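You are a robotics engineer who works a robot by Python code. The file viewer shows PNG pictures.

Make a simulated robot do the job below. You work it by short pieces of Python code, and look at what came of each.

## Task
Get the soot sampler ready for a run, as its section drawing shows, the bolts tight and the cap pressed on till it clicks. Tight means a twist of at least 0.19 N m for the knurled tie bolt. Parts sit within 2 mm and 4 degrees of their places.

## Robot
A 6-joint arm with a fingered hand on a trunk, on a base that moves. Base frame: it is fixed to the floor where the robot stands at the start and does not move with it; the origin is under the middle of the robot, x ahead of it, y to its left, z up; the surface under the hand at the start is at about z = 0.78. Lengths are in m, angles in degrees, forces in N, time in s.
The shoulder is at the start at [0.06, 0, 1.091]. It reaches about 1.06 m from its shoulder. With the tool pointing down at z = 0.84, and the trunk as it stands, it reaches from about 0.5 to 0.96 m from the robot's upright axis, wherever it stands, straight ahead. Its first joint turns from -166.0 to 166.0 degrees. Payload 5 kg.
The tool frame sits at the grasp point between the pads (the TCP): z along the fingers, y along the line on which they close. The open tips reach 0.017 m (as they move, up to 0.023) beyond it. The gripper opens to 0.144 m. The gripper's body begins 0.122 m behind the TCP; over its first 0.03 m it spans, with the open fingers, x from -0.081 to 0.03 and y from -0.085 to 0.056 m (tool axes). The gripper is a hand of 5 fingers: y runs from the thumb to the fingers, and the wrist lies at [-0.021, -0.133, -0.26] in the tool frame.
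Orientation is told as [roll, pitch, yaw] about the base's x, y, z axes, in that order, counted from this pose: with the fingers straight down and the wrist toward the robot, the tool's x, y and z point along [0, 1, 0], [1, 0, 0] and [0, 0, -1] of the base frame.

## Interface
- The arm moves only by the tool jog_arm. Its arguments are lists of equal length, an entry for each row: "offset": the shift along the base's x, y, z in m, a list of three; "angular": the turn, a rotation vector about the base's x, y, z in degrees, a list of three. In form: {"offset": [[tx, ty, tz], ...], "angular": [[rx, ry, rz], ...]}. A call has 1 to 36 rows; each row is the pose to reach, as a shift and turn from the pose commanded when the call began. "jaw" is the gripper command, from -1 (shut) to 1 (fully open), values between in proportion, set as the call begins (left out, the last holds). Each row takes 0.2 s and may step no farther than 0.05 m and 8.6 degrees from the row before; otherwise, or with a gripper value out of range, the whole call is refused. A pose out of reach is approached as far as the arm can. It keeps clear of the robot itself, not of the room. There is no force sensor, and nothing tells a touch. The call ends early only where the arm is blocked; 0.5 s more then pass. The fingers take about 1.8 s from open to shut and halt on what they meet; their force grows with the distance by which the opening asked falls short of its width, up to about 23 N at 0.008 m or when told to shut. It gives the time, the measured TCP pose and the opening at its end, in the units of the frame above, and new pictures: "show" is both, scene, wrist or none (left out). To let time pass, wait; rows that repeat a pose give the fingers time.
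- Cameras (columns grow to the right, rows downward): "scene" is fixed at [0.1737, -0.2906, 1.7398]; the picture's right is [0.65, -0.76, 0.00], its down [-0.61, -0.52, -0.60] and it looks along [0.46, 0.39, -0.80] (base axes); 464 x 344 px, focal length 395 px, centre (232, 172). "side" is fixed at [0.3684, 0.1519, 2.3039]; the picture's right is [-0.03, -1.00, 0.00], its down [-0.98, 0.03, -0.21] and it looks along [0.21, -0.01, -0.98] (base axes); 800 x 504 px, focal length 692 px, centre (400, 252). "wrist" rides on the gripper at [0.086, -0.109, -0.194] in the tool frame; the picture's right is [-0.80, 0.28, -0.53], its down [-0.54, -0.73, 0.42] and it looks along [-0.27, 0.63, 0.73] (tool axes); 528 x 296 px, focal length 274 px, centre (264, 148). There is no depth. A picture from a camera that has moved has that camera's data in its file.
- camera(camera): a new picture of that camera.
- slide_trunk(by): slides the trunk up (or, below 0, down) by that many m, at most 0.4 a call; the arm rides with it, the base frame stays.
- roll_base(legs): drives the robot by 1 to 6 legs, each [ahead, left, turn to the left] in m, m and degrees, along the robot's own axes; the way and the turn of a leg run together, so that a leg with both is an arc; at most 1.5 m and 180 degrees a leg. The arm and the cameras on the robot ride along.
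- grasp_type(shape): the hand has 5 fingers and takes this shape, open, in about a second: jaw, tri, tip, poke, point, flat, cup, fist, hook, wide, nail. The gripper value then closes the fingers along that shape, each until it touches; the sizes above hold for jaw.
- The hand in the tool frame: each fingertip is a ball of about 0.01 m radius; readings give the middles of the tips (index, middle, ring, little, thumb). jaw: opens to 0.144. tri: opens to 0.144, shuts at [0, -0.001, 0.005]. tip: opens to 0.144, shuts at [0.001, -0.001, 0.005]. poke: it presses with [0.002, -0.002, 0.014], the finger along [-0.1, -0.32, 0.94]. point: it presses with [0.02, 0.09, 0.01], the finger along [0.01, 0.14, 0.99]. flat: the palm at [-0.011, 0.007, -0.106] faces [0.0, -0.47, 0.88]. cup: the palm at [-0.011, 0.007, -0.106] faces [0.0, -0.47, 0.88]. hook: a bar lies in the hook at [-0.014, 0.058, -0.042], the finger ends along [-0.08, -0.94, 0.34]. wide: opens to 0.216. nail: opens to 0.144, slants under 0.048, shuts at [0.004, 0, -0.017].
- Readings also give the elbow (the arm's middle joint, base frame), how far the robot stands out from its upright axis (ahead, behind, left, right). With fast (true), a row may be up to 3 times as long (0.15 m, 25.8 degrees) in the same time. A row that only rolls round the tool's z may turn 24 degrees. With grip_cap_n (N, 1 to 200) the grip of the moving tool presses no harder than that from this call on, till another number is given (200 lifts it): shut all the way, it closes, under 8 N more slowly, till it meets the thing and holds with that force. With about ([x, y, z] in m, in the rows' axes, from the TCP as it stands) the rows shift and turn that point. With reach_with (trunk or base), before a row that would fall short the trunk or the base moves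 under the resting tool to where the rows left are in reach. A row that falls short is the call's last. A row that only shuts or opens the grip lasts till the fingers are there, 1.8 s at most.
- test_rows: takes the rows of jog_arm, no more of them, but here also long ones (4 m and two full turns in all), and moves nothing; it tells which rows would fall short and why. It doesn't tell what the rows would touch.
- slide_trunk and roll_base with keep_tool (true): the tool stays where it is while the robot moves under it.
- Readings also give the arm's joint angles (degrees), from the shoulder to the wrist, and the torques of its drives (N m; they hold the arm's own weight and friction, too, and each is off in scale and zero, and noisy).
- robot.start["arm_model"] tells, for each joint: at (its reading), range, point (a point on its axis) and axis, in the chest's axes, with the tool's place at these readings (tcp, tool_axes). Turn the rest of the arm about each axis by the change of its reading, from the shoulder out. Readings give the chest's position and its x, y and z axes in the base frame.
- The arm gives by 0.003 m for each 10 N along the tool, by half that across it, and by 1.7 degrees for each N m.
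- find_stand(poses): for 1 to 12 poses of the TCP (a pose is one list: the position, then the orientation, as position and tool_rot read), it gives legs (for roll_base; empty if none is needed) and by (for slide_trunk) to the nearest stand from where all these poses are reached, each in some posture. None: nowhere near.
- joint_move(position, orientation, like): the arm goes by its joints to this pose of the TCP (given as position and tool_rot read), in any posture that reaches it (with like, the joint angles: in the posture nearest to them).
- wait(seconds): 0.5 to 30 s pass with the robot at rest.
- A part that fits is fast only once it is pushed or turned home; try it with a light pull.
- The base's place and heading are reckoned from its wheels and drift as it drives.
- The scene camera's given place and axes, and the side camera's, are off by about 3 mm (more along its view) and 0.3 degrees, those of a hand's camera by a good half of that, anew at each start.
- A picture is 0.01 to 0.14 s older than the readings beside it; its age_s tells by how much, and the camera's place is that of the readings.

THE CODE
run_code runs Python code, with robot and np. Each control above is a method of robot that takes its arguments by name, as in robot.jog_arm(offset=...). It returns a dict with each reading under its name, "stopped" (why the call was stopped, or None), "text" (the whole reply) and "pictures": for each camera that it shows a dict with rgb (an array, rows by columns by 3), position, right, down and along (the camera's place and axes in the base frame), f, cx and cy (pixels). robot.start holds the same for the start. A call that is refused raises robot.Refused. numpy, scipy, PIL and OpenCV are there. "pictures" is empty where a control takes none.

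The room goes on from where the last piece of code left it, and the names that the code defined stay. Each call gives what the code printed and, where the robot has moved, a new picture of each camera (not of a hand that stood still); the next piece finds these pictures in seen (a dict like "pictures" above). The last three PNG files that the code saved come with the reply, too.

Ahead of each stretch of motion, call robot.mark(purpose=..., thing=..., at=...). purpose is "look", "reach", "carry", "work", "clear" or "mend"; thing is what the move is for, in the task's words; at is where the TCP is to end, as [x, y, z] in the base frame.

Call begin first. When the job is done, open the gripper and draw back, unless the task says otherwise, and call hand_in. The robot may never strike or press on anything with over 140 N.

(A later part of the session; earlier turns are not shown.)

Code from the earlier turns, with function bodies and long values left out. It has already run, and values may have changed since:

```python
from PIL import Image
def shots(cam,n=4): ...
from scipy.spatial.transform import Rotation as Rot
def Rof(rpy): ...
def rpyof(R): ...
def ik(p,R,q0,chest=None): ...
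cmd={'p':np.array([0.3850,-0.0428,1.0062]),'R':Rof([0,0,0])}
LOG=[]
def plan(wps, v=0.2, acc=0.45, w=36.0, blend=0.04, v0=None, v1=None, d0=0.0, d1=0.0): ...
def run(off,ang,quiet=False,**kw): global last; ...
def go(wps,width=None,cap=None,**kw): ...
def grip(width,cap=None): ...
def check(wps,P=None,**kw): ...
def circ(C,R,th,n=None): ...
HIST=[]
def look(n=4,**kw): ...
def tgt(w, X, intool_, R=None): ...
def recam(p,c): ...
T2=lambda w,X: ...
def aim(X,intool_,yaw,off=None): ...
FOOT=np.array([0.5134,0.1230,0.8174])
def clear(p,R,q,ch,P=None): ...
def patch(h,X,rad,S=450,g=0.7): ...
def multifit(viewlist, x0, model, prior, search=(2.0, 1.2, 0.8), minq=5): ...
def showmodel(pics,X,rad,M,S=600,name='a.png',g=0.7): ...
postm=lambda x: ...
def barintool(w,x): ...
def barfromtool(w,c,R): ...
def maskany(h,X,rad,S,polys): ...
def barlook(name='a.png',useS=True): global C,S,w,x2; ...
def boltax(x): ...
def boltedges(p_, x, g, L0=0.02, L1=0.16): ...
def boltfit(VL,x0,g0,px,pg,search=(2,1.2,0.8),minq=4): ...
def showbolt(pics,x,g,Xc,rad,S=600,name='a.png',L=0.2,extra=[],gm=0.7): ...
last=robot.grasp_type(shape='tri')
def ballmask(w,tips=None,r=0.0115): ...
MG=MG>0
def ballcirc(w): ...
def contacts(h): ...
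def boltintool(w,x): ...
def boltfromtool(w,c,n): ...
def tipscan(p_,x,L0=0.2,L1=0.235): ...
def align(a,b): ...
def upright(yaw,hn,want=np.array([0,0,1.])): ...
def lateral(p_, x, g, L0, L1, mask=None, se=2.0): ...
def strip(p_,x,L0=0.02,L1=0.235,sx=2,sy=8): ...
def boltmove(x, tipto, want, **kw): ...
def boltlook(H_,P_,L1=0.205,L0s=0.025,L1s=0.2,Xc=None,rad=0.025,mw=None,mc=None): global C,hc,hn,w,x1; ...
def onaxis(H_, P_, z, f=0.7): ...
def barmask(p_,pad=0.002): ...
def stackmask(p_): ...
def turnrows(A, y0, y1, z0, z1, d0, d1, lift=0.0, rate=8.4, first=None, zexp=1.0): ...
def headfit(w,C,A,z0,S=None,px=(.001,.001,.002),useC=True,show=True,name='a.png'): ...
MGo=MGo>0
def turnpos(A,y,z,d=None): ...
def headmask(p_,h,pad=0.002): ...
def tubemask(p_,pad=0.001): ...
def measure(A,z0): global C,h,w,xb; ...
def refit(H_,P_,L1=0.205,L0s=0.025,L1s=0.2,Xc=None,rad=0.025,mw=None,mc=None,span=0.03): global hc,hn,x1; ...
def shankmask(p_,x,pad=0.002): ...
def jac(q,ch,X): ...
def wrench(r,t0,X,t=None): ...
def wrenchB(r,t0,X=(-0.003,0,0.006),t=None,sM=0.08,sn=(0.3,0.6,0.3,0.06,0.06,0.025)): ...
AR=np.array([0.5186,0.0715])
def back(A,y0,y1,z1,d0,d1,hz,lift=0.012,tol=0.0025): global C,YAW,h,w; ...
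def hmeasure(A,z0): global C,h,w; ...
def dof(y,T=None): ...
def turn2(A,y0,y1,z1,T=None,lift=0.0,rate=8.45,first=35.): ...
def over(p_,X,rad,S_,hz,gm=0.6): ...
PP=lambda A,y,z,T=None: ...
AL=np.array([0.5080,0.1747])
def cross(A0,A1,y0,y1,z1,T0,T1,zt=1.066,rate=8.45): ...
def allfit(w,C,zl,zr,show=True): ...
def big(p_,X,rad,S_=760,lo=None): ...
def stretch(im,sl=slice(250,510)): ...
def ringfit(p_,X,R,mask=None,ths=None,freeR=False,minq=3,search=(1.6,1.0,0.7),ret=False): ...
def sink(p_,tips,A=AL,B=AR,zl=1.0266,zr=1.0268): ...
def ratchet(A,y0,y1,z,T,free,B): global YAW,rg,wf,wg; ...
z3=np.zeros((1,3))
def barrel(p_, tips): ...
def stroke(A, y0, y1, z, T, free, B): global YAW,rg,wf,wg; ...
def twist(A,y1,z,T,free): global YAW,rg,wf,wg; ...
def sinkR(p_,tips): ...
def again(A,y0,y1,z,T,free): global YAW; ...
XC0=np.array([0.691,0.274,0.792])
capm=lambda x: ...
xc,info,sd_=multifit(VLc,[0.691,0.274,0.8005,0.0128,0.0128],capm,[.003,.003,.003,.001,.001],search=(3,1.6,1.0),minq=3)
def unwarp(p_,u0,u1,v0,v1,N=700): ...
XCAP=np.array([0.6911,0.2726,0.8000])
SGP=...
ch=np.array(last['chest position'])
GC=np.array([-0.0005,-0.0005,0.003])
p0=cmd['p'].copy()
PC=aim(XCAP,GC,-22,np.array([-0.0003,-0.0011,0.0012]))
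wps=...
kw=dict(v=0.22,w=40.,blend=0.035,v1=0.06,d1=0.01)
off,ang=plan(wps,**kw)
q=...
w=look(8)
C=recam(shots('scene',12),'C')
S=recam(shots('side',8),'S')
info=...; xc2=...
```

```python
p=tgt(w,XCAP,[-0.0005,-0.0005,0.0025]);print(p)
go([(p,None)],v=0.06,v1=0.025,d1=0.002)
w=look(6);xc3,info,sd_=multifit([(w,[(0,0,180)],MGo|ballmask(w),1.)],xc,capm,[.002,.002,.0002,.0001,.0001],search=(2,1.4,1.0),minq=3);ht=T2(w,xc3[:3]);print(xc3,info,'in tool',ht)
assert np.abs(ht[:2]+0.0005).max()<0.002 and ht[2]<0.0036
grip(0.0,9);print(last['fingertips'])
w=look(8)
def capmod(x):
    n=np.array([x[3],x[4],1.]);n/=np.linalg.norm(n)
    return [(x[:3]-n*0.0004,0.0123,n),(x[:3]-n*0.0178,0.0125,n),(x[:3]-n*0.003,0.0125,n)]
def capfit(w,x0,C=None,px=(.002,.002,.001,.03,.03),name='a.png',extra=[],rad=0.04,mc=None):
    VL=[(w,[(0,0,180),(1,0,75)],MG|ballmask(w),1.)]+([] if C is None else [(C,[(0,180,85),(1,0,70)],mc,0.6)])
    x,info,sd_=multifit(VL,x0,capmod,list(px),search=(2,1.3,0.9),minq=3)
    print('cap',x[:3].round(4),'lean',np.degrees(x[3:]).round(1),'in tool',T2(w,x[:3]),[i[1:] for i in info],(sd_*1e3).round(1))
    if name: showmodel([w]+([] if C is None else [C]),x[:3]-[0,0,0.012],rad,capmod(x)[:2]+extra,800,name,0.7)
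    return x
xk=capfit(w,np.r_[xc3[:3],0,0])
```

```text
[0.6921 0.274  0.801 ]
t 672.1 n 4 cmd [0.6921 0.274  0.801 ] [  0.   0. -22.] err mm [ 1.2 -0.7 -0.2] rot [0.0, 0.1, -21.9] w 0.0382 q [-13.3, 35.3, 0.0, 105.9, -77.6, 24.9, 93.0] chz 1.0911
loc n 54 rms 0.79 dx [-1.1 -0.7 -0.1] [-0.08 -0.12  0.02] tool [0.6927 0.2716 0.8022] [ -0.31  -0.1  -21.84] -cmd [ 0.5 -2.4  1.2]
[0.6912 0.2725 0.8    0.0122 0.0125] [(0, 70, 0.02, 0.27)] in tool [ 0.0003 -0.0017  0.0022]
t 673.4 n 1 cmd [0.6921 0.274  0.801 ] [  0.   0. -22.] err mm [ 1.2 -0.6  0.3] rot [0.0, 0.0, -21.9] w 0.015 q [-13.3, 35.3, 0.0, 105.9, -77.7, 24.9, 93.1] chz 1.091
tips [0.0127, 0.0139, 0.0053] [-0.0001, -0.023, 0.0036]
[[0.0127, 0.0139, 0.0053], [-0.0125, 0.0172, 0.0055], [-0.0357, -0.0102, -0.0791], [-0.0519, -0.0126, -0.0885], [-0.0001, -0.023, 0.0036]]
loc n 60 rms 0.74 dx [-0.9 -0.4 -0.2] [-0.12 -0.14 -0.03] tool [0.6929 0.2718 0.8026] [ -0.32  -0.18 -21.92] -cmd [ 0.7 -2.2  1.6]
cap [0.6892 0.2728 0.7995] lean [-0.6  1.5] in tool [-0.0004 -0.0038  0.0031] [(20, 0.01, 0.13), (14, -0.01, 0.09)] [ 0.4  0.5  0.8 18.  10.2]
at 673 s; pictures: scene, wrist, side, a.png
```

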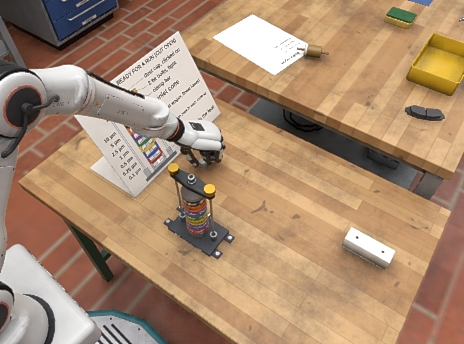

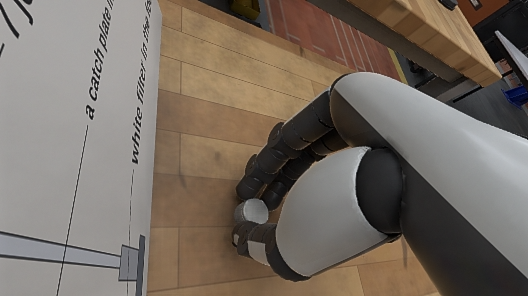

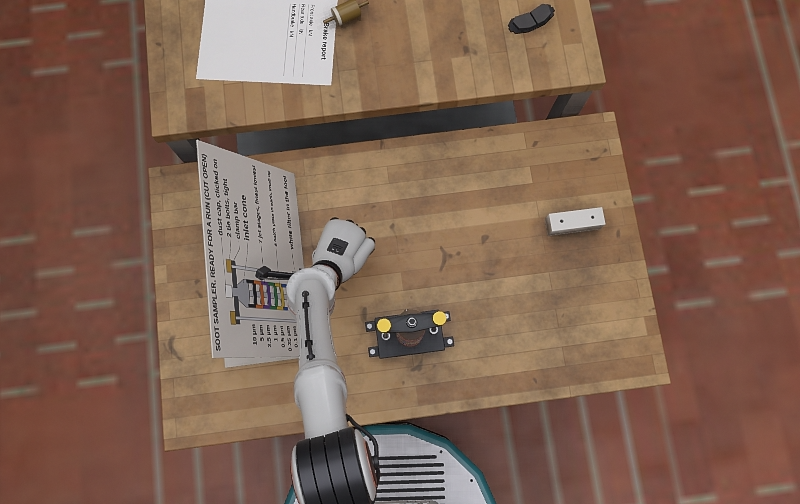

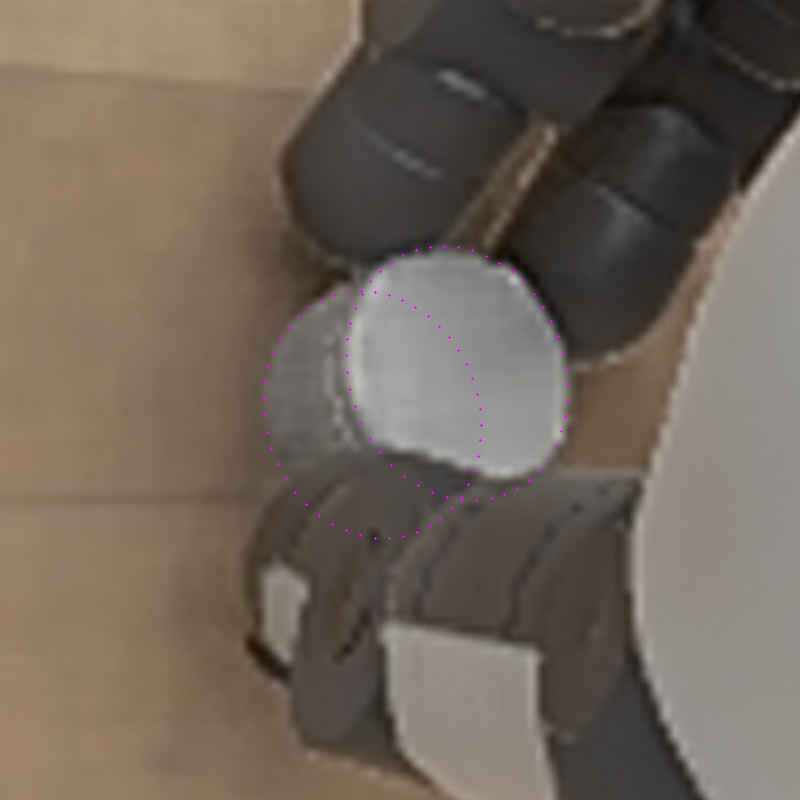

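```python
xk0=capfit(w,np.r_[xk[:2],0.8,0,0],px=(.002,.002,.0001,1e-4,1e-4),name=None);ck=T2(w,xk0[:3])
CT=np.array([0.5133,0.1229,1.031]);p0=cmd['p'].copy()
PH=aim(CT+[0,0,0.0178+0.016],ck,-5,np.array([0.0012,-0.0010,0.0015]));print(PH)
wps=[(p0+[0,0,0.08],-22),(np.array([0.665,0.245,1.03]),-20),(np.array([0.575,0.175,1.105]),-10),(PH+[0,0,0.022],-5),(PH,-5)]
kw=dict(v=0.2,acc=0.35,w=30.,blend=0.04,v0=0.05,d0=0.005,v1=0.04,d1=0.005)
check(wps,**kw);off,ang=plan(wps,**kw)
q=np.array(last['joint angles']);cl=[]
for o,a in list(zip(off,ang)):
    p=cmd['p']+o;R=Rot.from_rotvec(np.radians(a)).as_matrix()@cmd['R'];q,e=ik(p,R,q,ch);cl.append(clear(p,R,q,ch,SGP))
print(np.c_[off+p0,cl].round(3))
assert np.min(cl,0).min()>0.015
robot.mark(purpose="carry",thing="dust cap",at=(PH-[0,0,0.030]).round(4).tolist())
go(wps,**kw);YAW=-5
w=look(10);C=recam(shots('scene',10),'C')
xk=capfit(w,np.r_[w['tp']+w['tR']@ck,0,0],C,extra=[(CT,0.0075,None),(CT,0.005,None)])
print(last['joint torques'],last['fingertips'])
```

```text
cap [0.6888 0.273  0.8   ] lean [0. 0.] in tool [-0.0004 -0.0043  0.0026] [(21, -0.1, 0.11), (14, 0.28, 0.28)] [0.2 0.1 0.1 0.1 0.1]
[0.5164 0.1239 1.0659]
rows 15 qmin [-13. -16.   0. 106. -77.  25. -22.] qmax [ 12.  35.   0. 128.  -1.  41.  92.] maxstep [ 5.  6.  0.  4.  8.  3. 13.] clear [0.077 0.041 0.022]
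every row is in reach
fingertips at the last pose, as now bent (base frame): [[0.532, 0.134, 1.06], [0.533, 0.11, 1.06], [0.504, 0.089, 1.145], [0.5, 0.073, 1.154], [0.494, 0.125, 1.062]]
[[0.692 0.274 0.807 0.077 0.041 0.034]
 [0.692 0.274 0.826 0.082 0.05  0.041]
 [0.692 0.274 0.857 0.089 0.066 0.057]
 [0.689 0.27  0.896 0.094 0.089 0.075]
 [0.682 0.264 0.934 0.099 0.114 0.066]
 [0.676 0.256 0.972 0.107 0.144 0.056]
 [0.667 0.248 1.01  0.122 0.177 0.046]
 [0.65  0.233 1.041 0.133 0.211 0.046]
 [0.625 0.214 1.064 0.139 0.241 0.055]
 [0.599 0.193 1.085 0.151 0.247 0.045]
 [0.57  0.17  1.098 0.16  0.251 0.052]
 [0.541 0.145 1.095 0.157 0.245 0.049]
 [0.521 0.128 1.085 0.149 0.238 0.041]
 [0.516 0.124 1.072 0.137 0.226 0.028]
 [0.516 0.124 1.066 0.131 0.22  0.022]]
t 676.8 n 15 cmd [0.5164 0.1239 1.0659] [ 0.  0. -5.] err mm [-1.1 -1.7  0.8] rot [-0.1, -0.1, -5.2] w 0.0138 q [11.8, -15.7, 0.0, 127.4, -1.9, 36.7, -21.2] chz 1.0917
loc n 260 rms 0.75 dx [ 0.2  0.7 -0.8] [-0.18 -0.14 -0.1 ] tool [0.5177 0.1222 1.0682] [-0.24 -0.23 -5.21] -cmd [ 1.3 -1.7  2.3]
cap [0.5141 0.122  1.0662] lean [ 0.2 -0.2] in tool [-0.0005 -0.0035  0.002 ] [(16, 0.05, 0.09), (15, 0.04, 0.17), (30, 0.06, 0.17), (23, 0.03, 0.12)] [ 0.3  0.2  0.3 21.7 10.1]
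[0.02, -12.38, -1.91, -18.68, 0.45, -1.72, -0.09] [[0.0127, 0.0139, 0.0053], [-0.0125, 0.0172, 0.0055], [-0.0346, -0.006, -0.0933], [-0.0517, -0.0085, -0.1006], [-0.0009, -0.0216, 0.0044]]
at 677 s; pictures: scene, wrist, side, a.png
```

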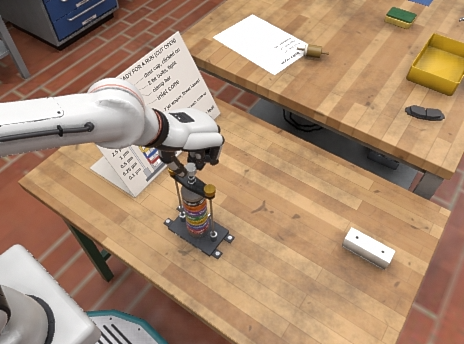

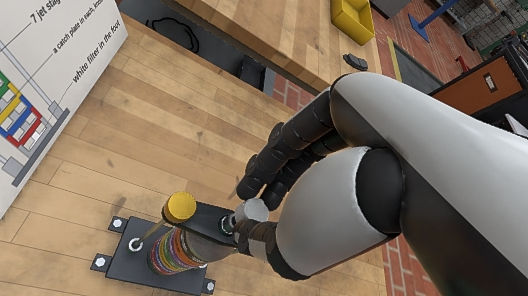

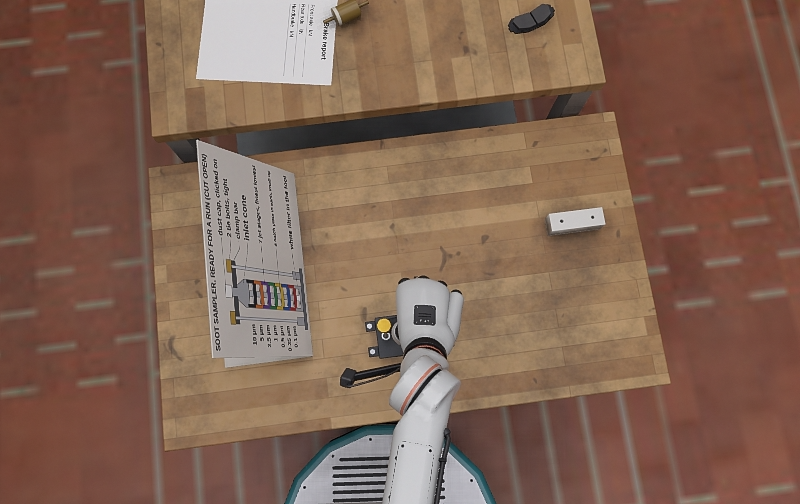

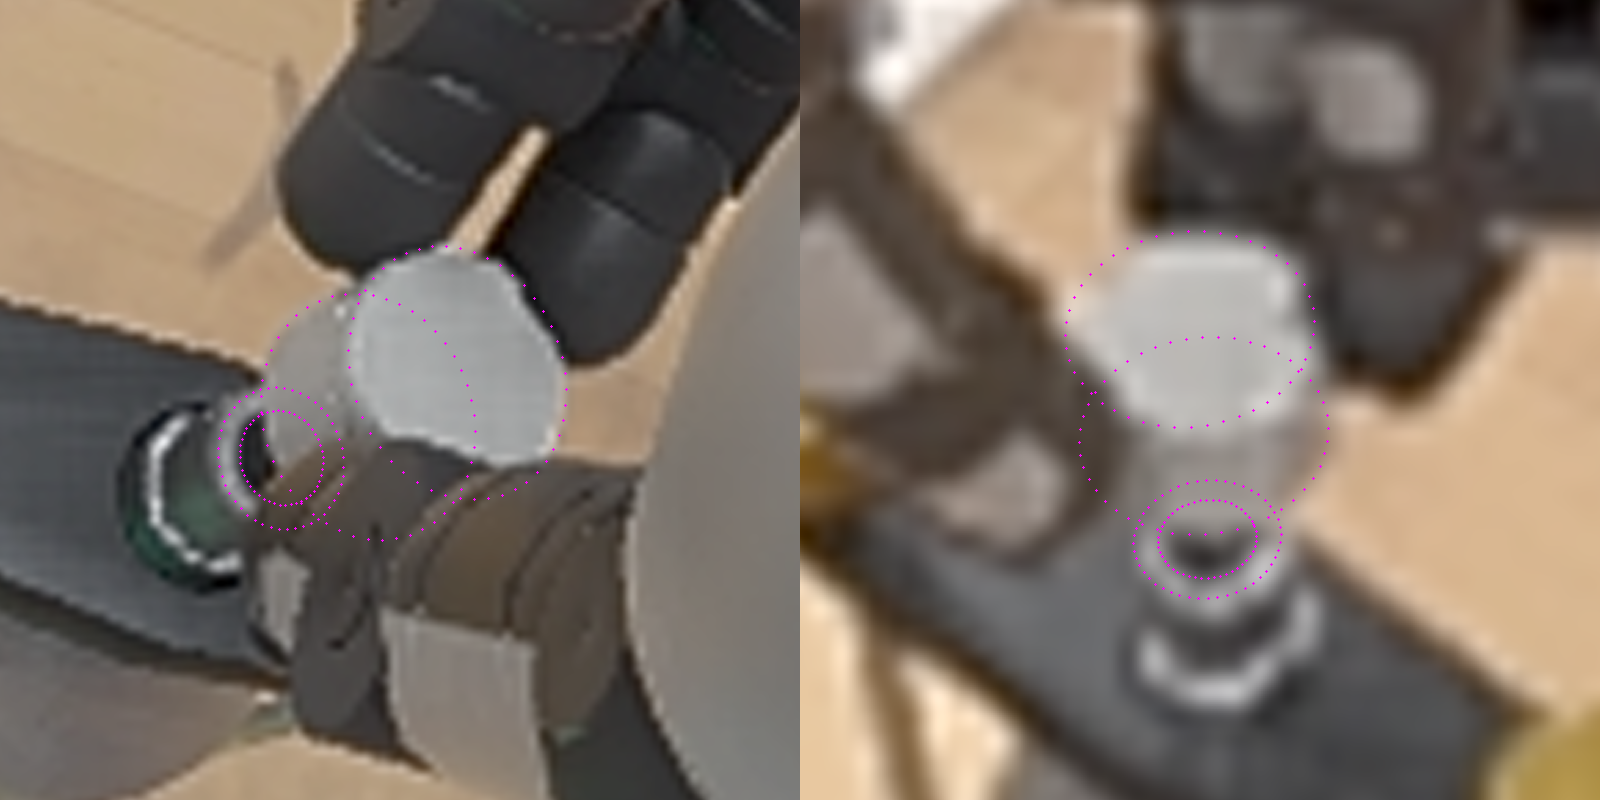

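```python
print('L head',ringfit(w,np.r_[AL,1.0264],0.0124),'tube',ringfit(w,CT,0.0075,MG|ballmask(w),ths=np.radians(np.arange(70,170,5.))))
ck=(T2(w,xk[:3])+np.array([-0.0004,-0.0036,0.0024]))/2
p=tgt(w,CT+[0,0,0.0178+0.003],ck)+(np.array(last['position'])-cmd['p'])*[0.3,0.3,0];print(p)
go([(p,None)],v=0.03)
w=look(10);C=recam(shots('scene',10),'C')
xk=capfit(w,np.r_[w['tp']+w['tR']@ck,0,0],C,px=(.001,.001,.0007,.015,.015),extra=[(CT,0.0075,None),(np.r_[CT[:2],1.0145],0.0085,None)])
TQ0=[last['joint torques']];print(TQ0)
```

```text
L head (array([-0.0641, -0.0514, -0.0001]), 72, 0.22) tube (array([-0.1145,  0.306 ,  0.    ]), 17, 0.21)
[0.5153 0.1242 1.0517]
t 677.7 n 3 cmd [0.5153 0.1242 1.0517] [ 0.  0. -5.] err mm [-0.7 -0.1  0.3] rot [-0.2, -0.1, -5.2] w 0.0138 q [11.7, -15.1, 0.0, 129.0, -0.9, 34.1, -20.8] chz 1.0916
loc n 263 rms 0.78 dx [0.2 0.8 0.2] [-0.08 -0.14  0.01] tool [0.5162 0.1227 1.0533] [-0.32 -0.17 -5.24] -cmd [ 0.9 -1.5  1.6]
cap [0.5133 0.1223 1.051 ] lean [ 0.6 -1. ] in tool [-0.0006 -0.0029  0.0023] [(18, 0.06, 0.14), (15, -0.16, 0.22), (31, 0.18, 0.23), (25, 0.01, 0.19)] [ 0.3  0.2  0.3 13.1 10.1]
[[0.26, -13.32, -1.68, -18.13, 0.52, -1.85, -0.09]]
at 678 s; pictures: scene, wrist, side, a.png
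```

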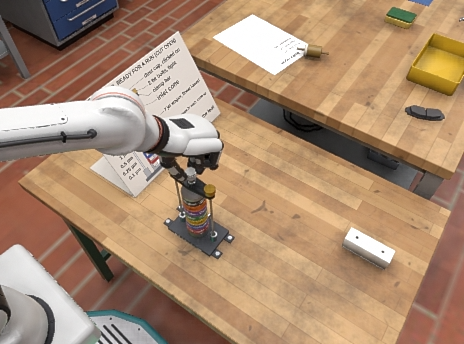

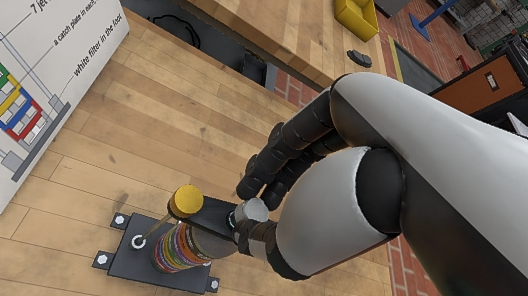

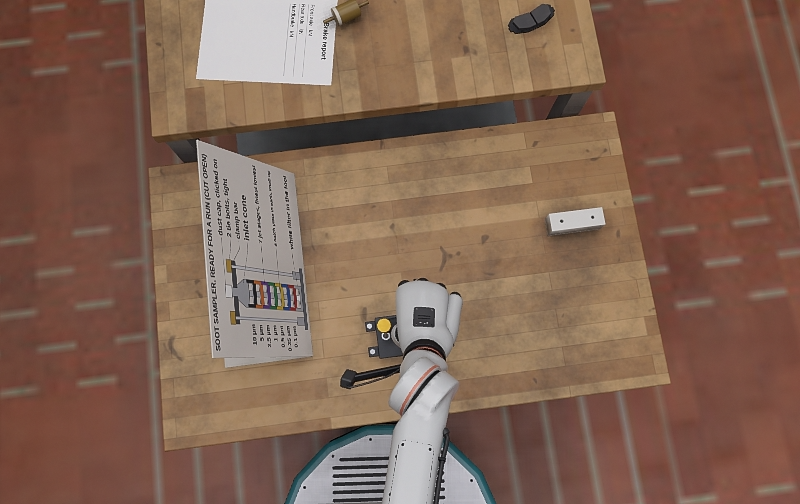

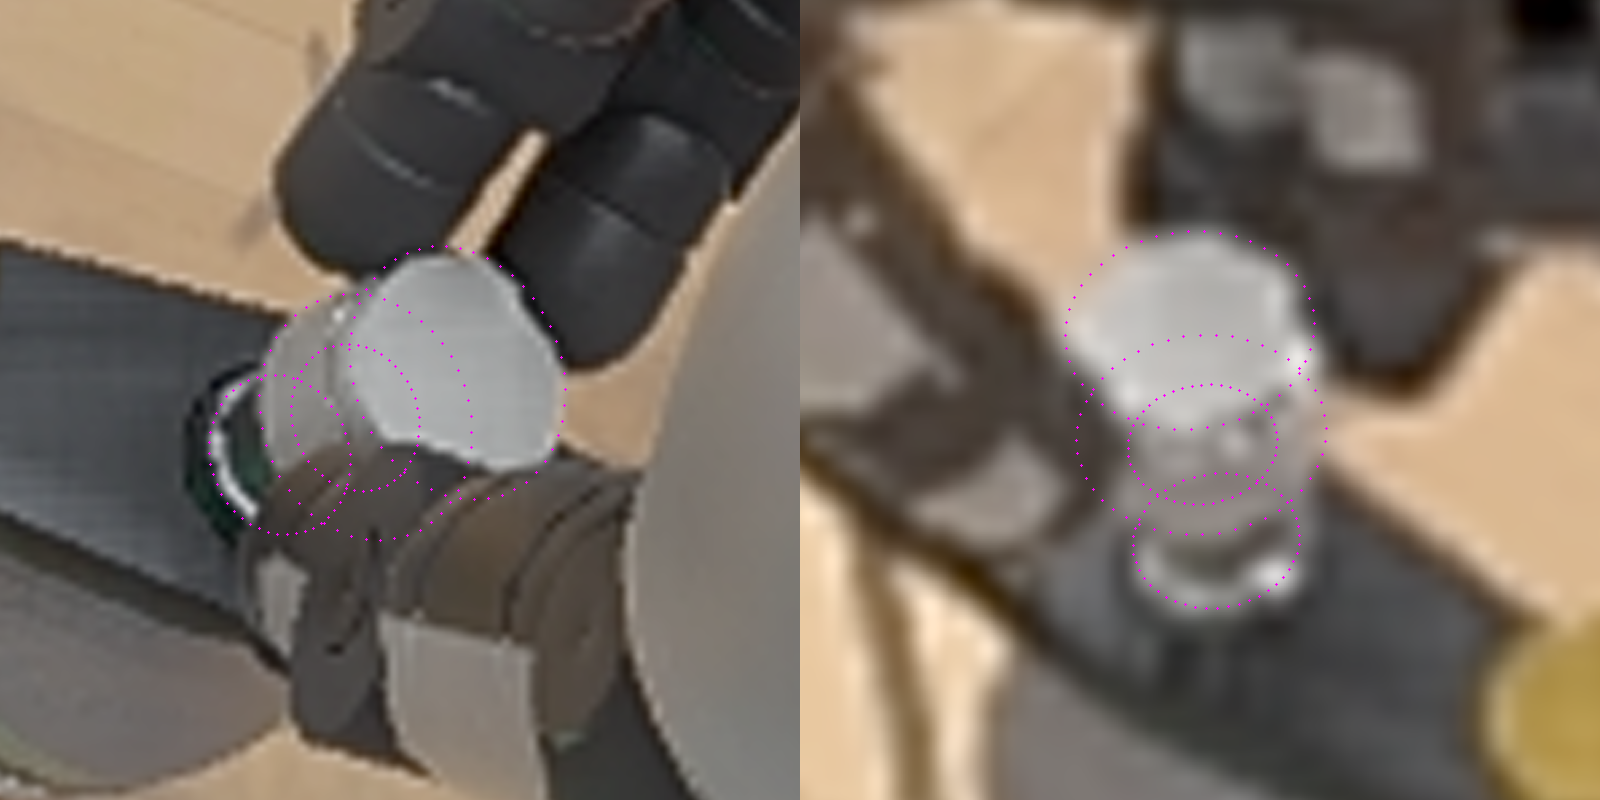

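```python
robot.mark(purpose="work",thing="dust cap",at=[0.5153,0.1247,1.034])
p=cmd['p']+[0.0,0.0005,-0.0115]
go([(p,None)],v=0.012)
print(last['joint torques'],wrenchB(last,np.mean(TQ0,0))[0].round(2),last['fingertips'])
ck=T2(w,xk[:3]);w=look(10);C=recam(shots('scene',10),'C')
xk=capfit(w,np.r_[w['tp']+w['tR']@ck,0,0],C,px=(.001,.001,.0015,.03,.03),extra=[(np.r_[CT[:2],1.0145],0.0085,None)])
```

```text
t 679.0 n 5 cmd [0.5153 0.1247 1.0402] [ 0.  0. -5.] err mm [ 0.  -0.6  0.8] rot [-0.2, -0.1, -5.2] w 0.0138 q [11.5, -14.4, 0.0, 130.1, -0.2, 32.0, -20.4] chz 1.0917
[-0.03, -13.29, -1.69, -17.88, 0.49, -1.82, -0.08] [ 0.11  0.13 -0.49 -0.02  0.   -0.02] [[0.0127, 0.0139, 0.0053], [-0.0125, 0.0172, 0.0055], [-0.0346, -0.006, -0.0933], [-0.0517, -0.0085, -0.1006], [-0.0009, -0.0216, 0.0044]]
loc n 257 rms 0.79 dx [ 0.8  0.6 -1.2] [-0.19 -0.11 -0.11] tool [0.5168 0.1236 1.0421] [-0.36 -0.17 -5.24] -cmd [ 1.5 -1.1  1.9]
cap [0.5133 0.1233 1.0395] lean [-1.3  0.5] in tool [-0.0007 -0.0034  0.0027] [(19, 0.03, 0.08), (16, 0.02, 0.12), (34, 0.09, 0.2), (26, 0.04, 0.21)] [ 0.3  0.2  0.4 18.2  9.5]
at 679 s; pictures: scene, wrist, side, a.png
```

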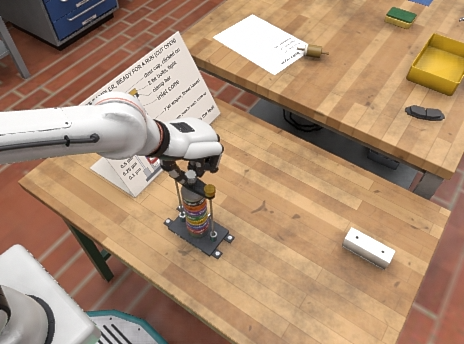

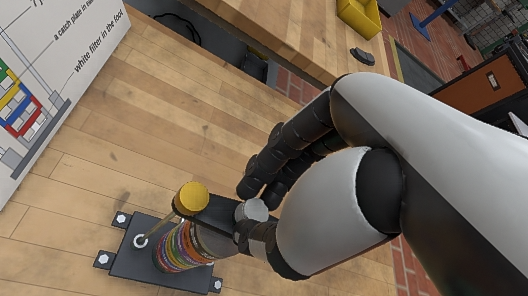

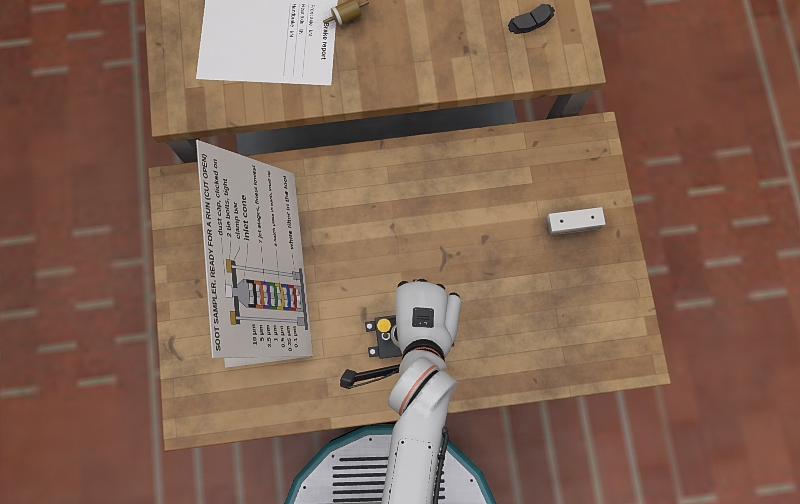

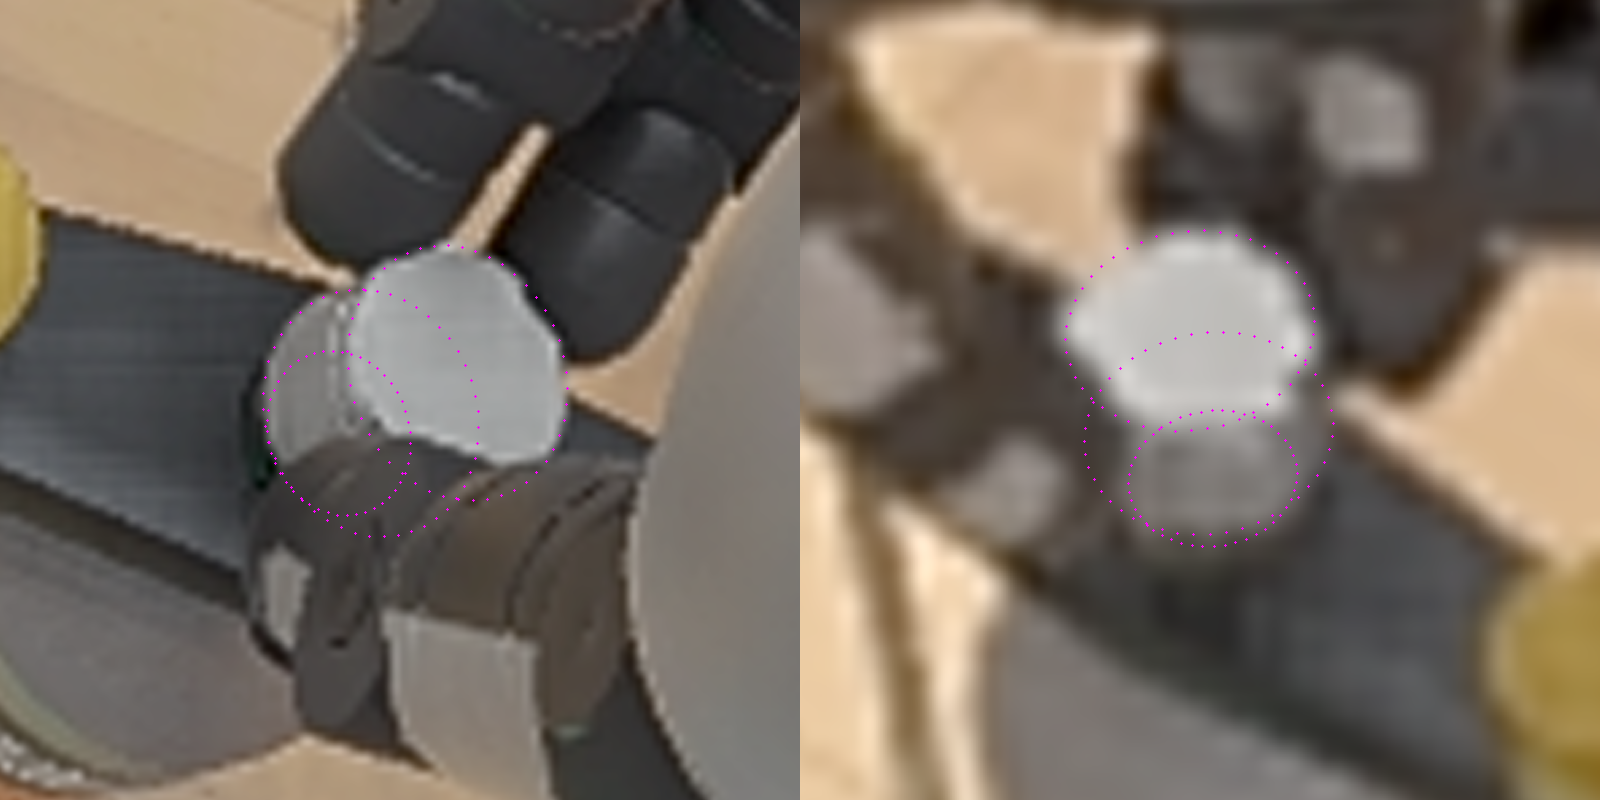

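```python
TQ0.append(last['joint torques'])
off,ang=plan([(cmd['p']+[0,0,-0.0095],None)],v=0.008)
run(np.vstack([z3,off]),np.vstack([z3,ang]),jaw=-1,grip_cap_n=200)
print(last['joint torques'],wrenchB(last,np.mean(TQ0,0))[0].round(2),last['fingertips'])
w=look(10);C=recam(shots('scene',10),'C')
xk=capfit(w,np.r_[CT[:2],1.0355,0,0],C,px=(.0005,.0005,.002,.02,.02),extra=[])
```

```text
t 680.6 n 7 cmd [0.5153 0.1247 1.0307] [ 0.  0. -5.] err mm [ 0.8 -1.   5.4] rot [-0.2, -0.2, -5.3] w 0.0127 q [11.6, -14.2, 0.0, 130.7, 0.5, 30.8, -20.5] chz 1.0918
[1.07, -8.91, -1.71, -13.61, 0.17, -1.23, -0.28] [ 0.86 -1.15 -9.28  0.05 -0.01  0.08] [[0.0133, 0.0119, 0.0046], [-0.0124, 0.0166, 0.0066], [-0.0346, -0.006, -0.0933], [-0.0517, -0.0085, -0.1006], [-0.0003, -0.0198, 0.0034]]
loc n 251 rms 0.79 dx [-0.5 -0.4 -0.2] [-0.07 -0.08 -0.07] tool [0.5165 0.1234 1.0373] [-0.36 -0.41 -5.27] -cmd [ 1.2 -1.3  6.6]
cap [0.5137 0.1229 1.0351] lean [-0.4 -0.1] in tool [-0.0008 -0.0028  0.0022] [(16, 0.07, 0.15), (16, 0.09, 0.15), (34, 0.08, 0.23), (26, -0.15, 0.21)] [ 0.3  0.2  0.3 15.9 10.1]
at 681 s; pictures: scene, wrist, side, a.png
```

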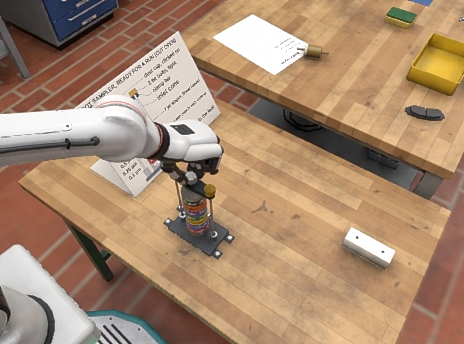

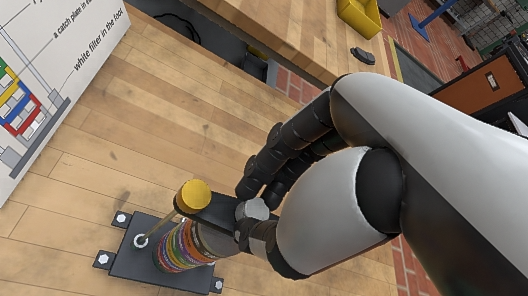

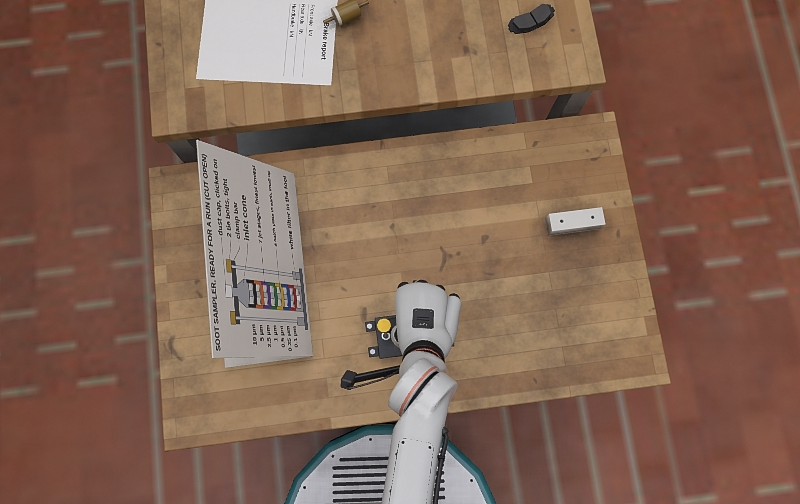

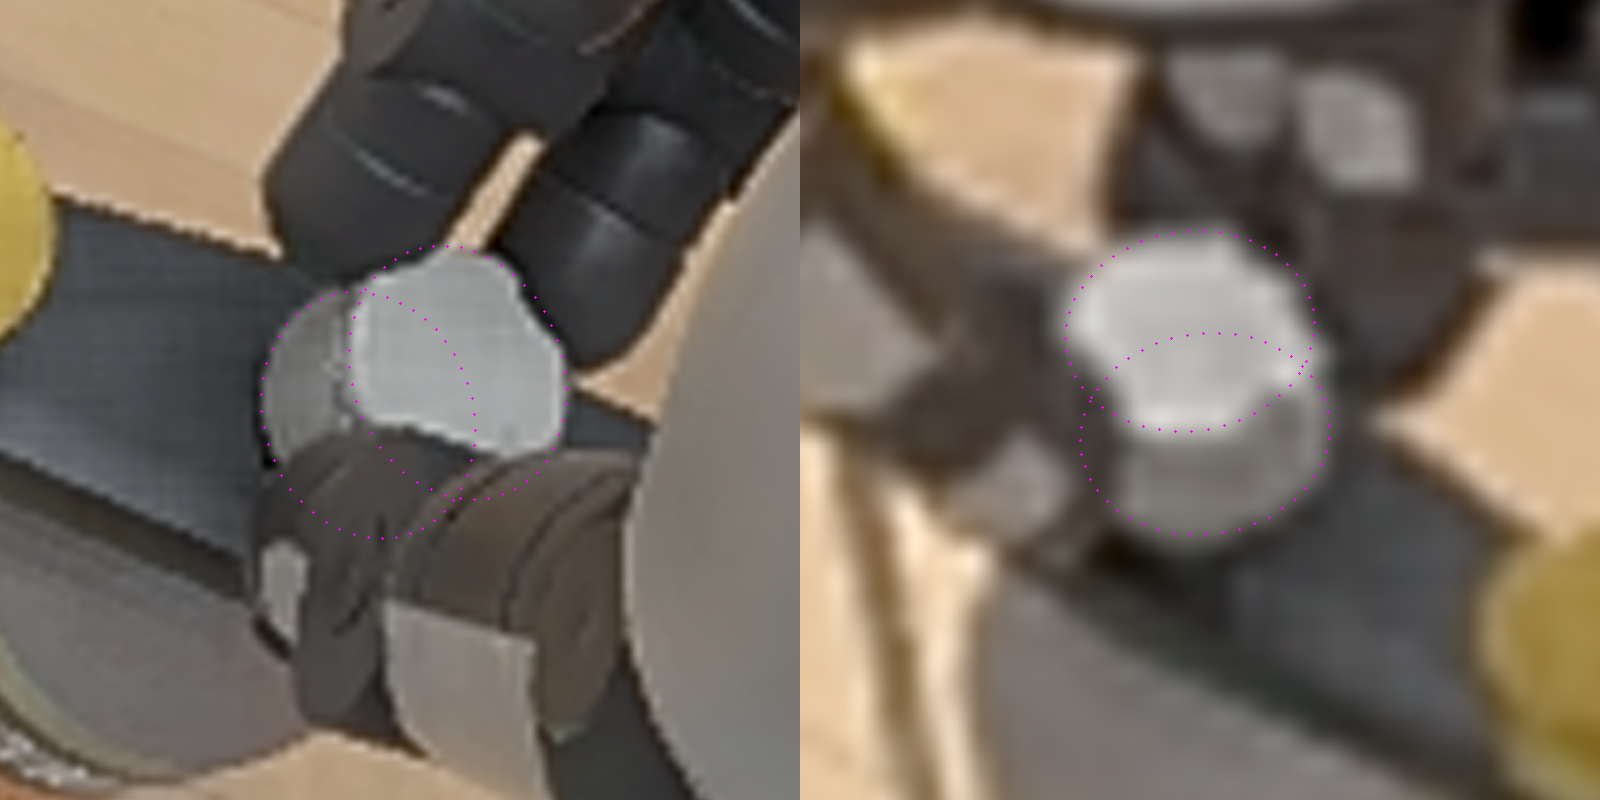

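```python
WC=[w];CC=[C]
go([(cmd['p']+[0,0,-0.005],None)],v=0.008)
print(last['joint torques'],wrenchB(last,np.mean(TQ0,0))[0].round(2),last['fingertips'])
w=look(10);C=recam(shots('scene',10),'C');WC.append(w);CC.append(C)
xk=capfit(w,np.r_[CT[:2],1.0348,0,0],C,px=(.0005,.0005,.002,.02,.02),extra=[])
for k in WC: print(ringfit(k,np.r_[AL,1.0264],0.0124),ringfit(k,np.r_[CT[:2],1.0346-0.0178],0.0125,MG|ballmask(k),ths=np.radians(np.arange(60,170,4.))))
```

```text
t 681.5 n 4 cmd [0.5153 0.1247 1.0257] [ 0.  0. -5.] err mm [-1.4 -0.5  8.9] rot [-0.2, -0.4, -5.2] w 0.0129 q [11.5, -14.0, 0.0, 130.9, 0.6, 30.3, -20.3] chz 1.0914
[1.52, -6.54, -1.79, -10.88, -0.11, -1.18, -0.36] [  3.07  -2.4  -16.11   0.04  -0.03   0.06] [[0.0133, 0.0119, 0.0046], [-0.0124, 0.0166, 0.0066], [-0.0346, -0.006, -0.0933], [-0.0517, -0.0085, -0.1006], [-0.0003, -0.0198, 0.0034]]
loc n 252 rms 0.81 dx [1.  0.2 0.8] [-0.11 -0.02 -0.1 ] tool [0.5166 0.1236 1.0357] [-0.41 -0.5  -5.3 ] -cmd [ 1.3 -1.1  9.9]
cap [0.5135 0.123  1.034 ] lean [-0.9  0.7] in tool [-0.0009 -0.003   0.0017] [(15, -0.06, 0.09), (15, 0.15, 0.27), (34, 0.08, 0.27), (25, -0.21, 0.21)] [ 0.3  0.2  0.3 16.8 10.7]
(array([ 0.0975,  0.0988, -0.0001]), 72, 0.2) (array([ 1.0862, -0.1893, -0.    ]), 20, 0.12)
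(array([-0.0026,  0.1043, -0.0001]), 71, 0.16) (array([0.7343, 0.1361, 0.    ]), 20, 0.15)
at 682 s; pictures: scene, wrist, side, a.png
```

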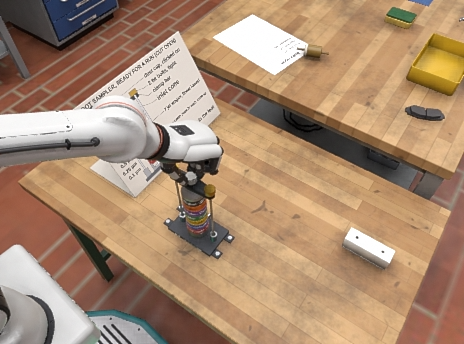

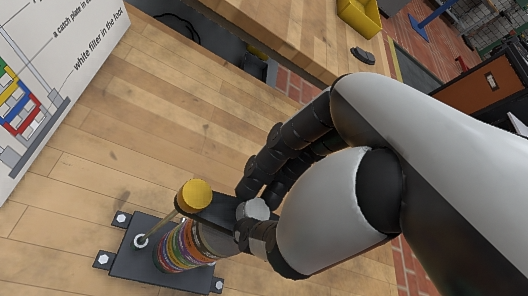

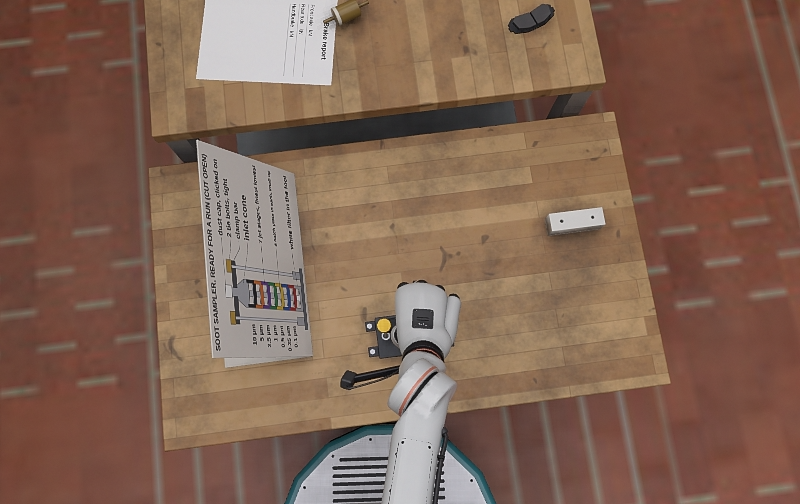

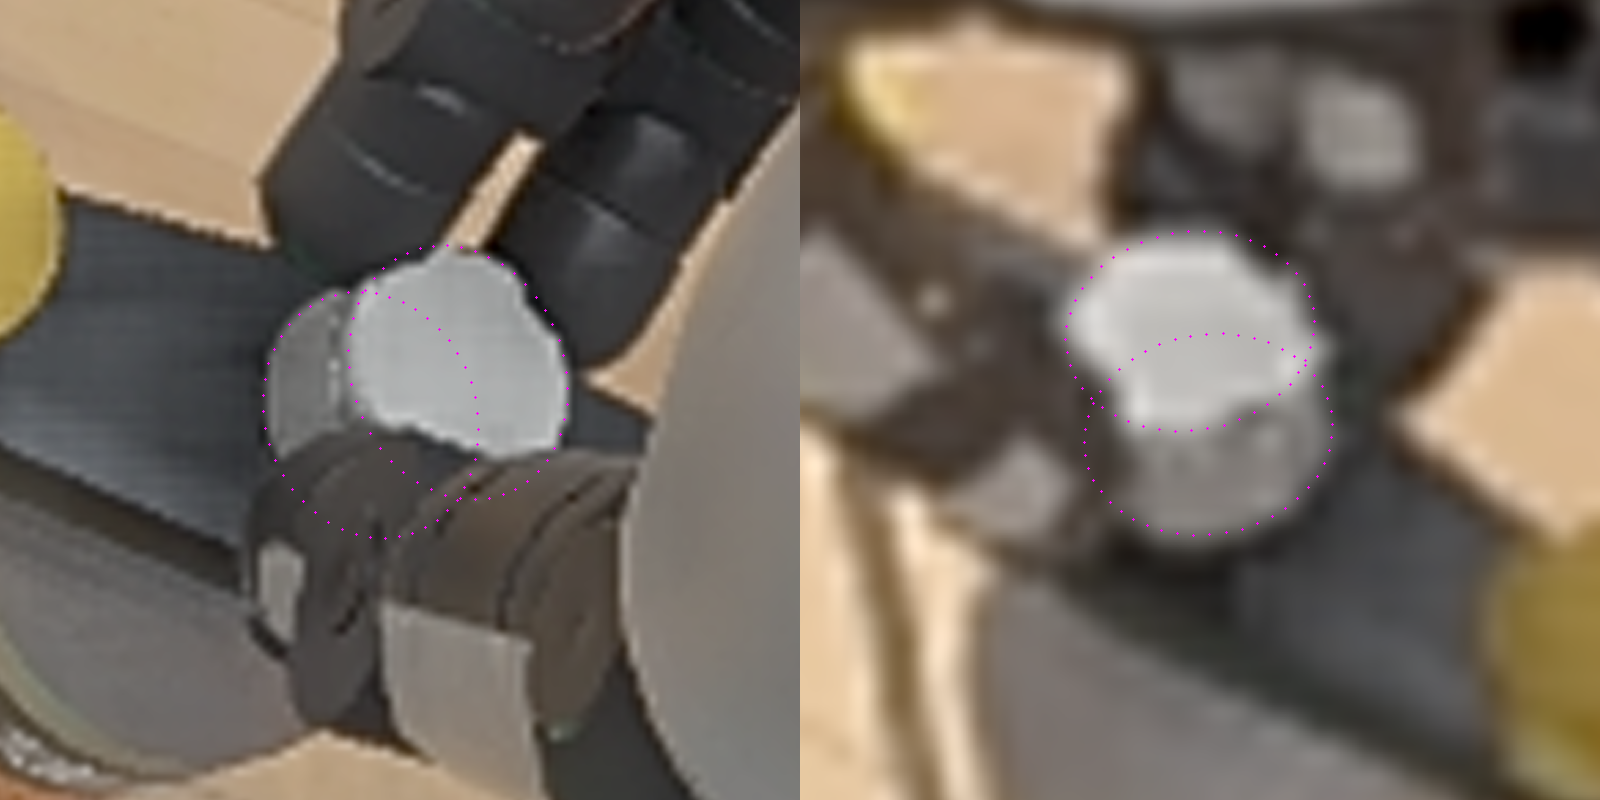

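```python
p=cmd['p'].copy();p[2]=1.0365
robot.mark(purpose="work",thing="dust cap",at=p.round(4).tolist())
go([(p,None)],v=0.012,v1=0.004,d1=0.002)
print(last['joint torques'],wrenchB(last,np.mean(TQ0,0))[0].round(2),last['fingertips'])
w=look(10);C=recam(shots('scene',10),'C');WC.append(w);CC.append(C)
xk=capfit(w,np.r_[CT[:2],1.0355,0,0],C,px=(.0005,.0005,.002,.02,.02),extra=[])
for k in WC: print(k['tp'],ringfit(k,np.r_[AL,1.0264],0.0124),ringfit(k,np.r_[CT[:2],1.0346-0.0178],0.0125,MG|ballmask(k),ths=np.radians(np.arange(60,170,4.))))
```

```text
t 683.1 n 7 cmd [0.5153 0.1247 1.0365] [ 0.  0. -5.] err mm [ 0.4 -0.4 -0.3] rot [-0.2, 0.0, -5.2] w 0.0131 q [11.6, -14.1, 0.0, 130.5, 0.1, 31.3, -20.4] chz 1.0916
[0.09, -14.69, -1.9, -19.49, 0.63, -1.86, -0.05] [-1.41  0.42  3.86  0.01  0.01  0.01] [[0.0133, 0.0119, 0.0046], [-0.0124, 0.0166, 0.0066], [-0.0346, -0.006, -0.0933], [-0.0517, -0.0085, -0.1006], [-0.0003, -0.0198, 0.0034]]
loc n 251 rms 0.81 dx [-0.3 -0.2 -0.5] [-0.23 -0.06 -0.1 ] tool [0.5164 0.1234 1.0371] [-0.4  -0.13 -5.26] -cmd [ 1.1 -1.4  0.6]
cap [0.5135 0.123  1.0339] lean [-0.8  0.7] in tool [-0.0006 -0.0028  0.0032] [(16, -0.08, 0.11), (16, 0.16, 0.26), (34, 0.25, 0.25), (26, -0.2, 0.2)] [ 0.3  0.2  0.3 16.2 10. ]
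[0.5165 0.1234 1.0373] (array([ 0.0975,  0.0988, -0.0001]), 72, 0.2) (array([ 1.0862, -0.1893, -0.    ]), 20, 0.12)
[0.5166 0.1236 1.0357] (array([-0.0026,  0.1043, -0.0001]), 71, 0.16) (array([0.7343, 0.1361, 0.    ]), 20, 0.15)
[0.5164 0.1234 1.0371] (array([ 0.0343,  0.1608, -0.0001]), 72, 0.22) (array([0.5828, 0.1852, 0.    ]), 20, 0.17)
at 683 s; pictures: scene, wrist, side, a.png
```

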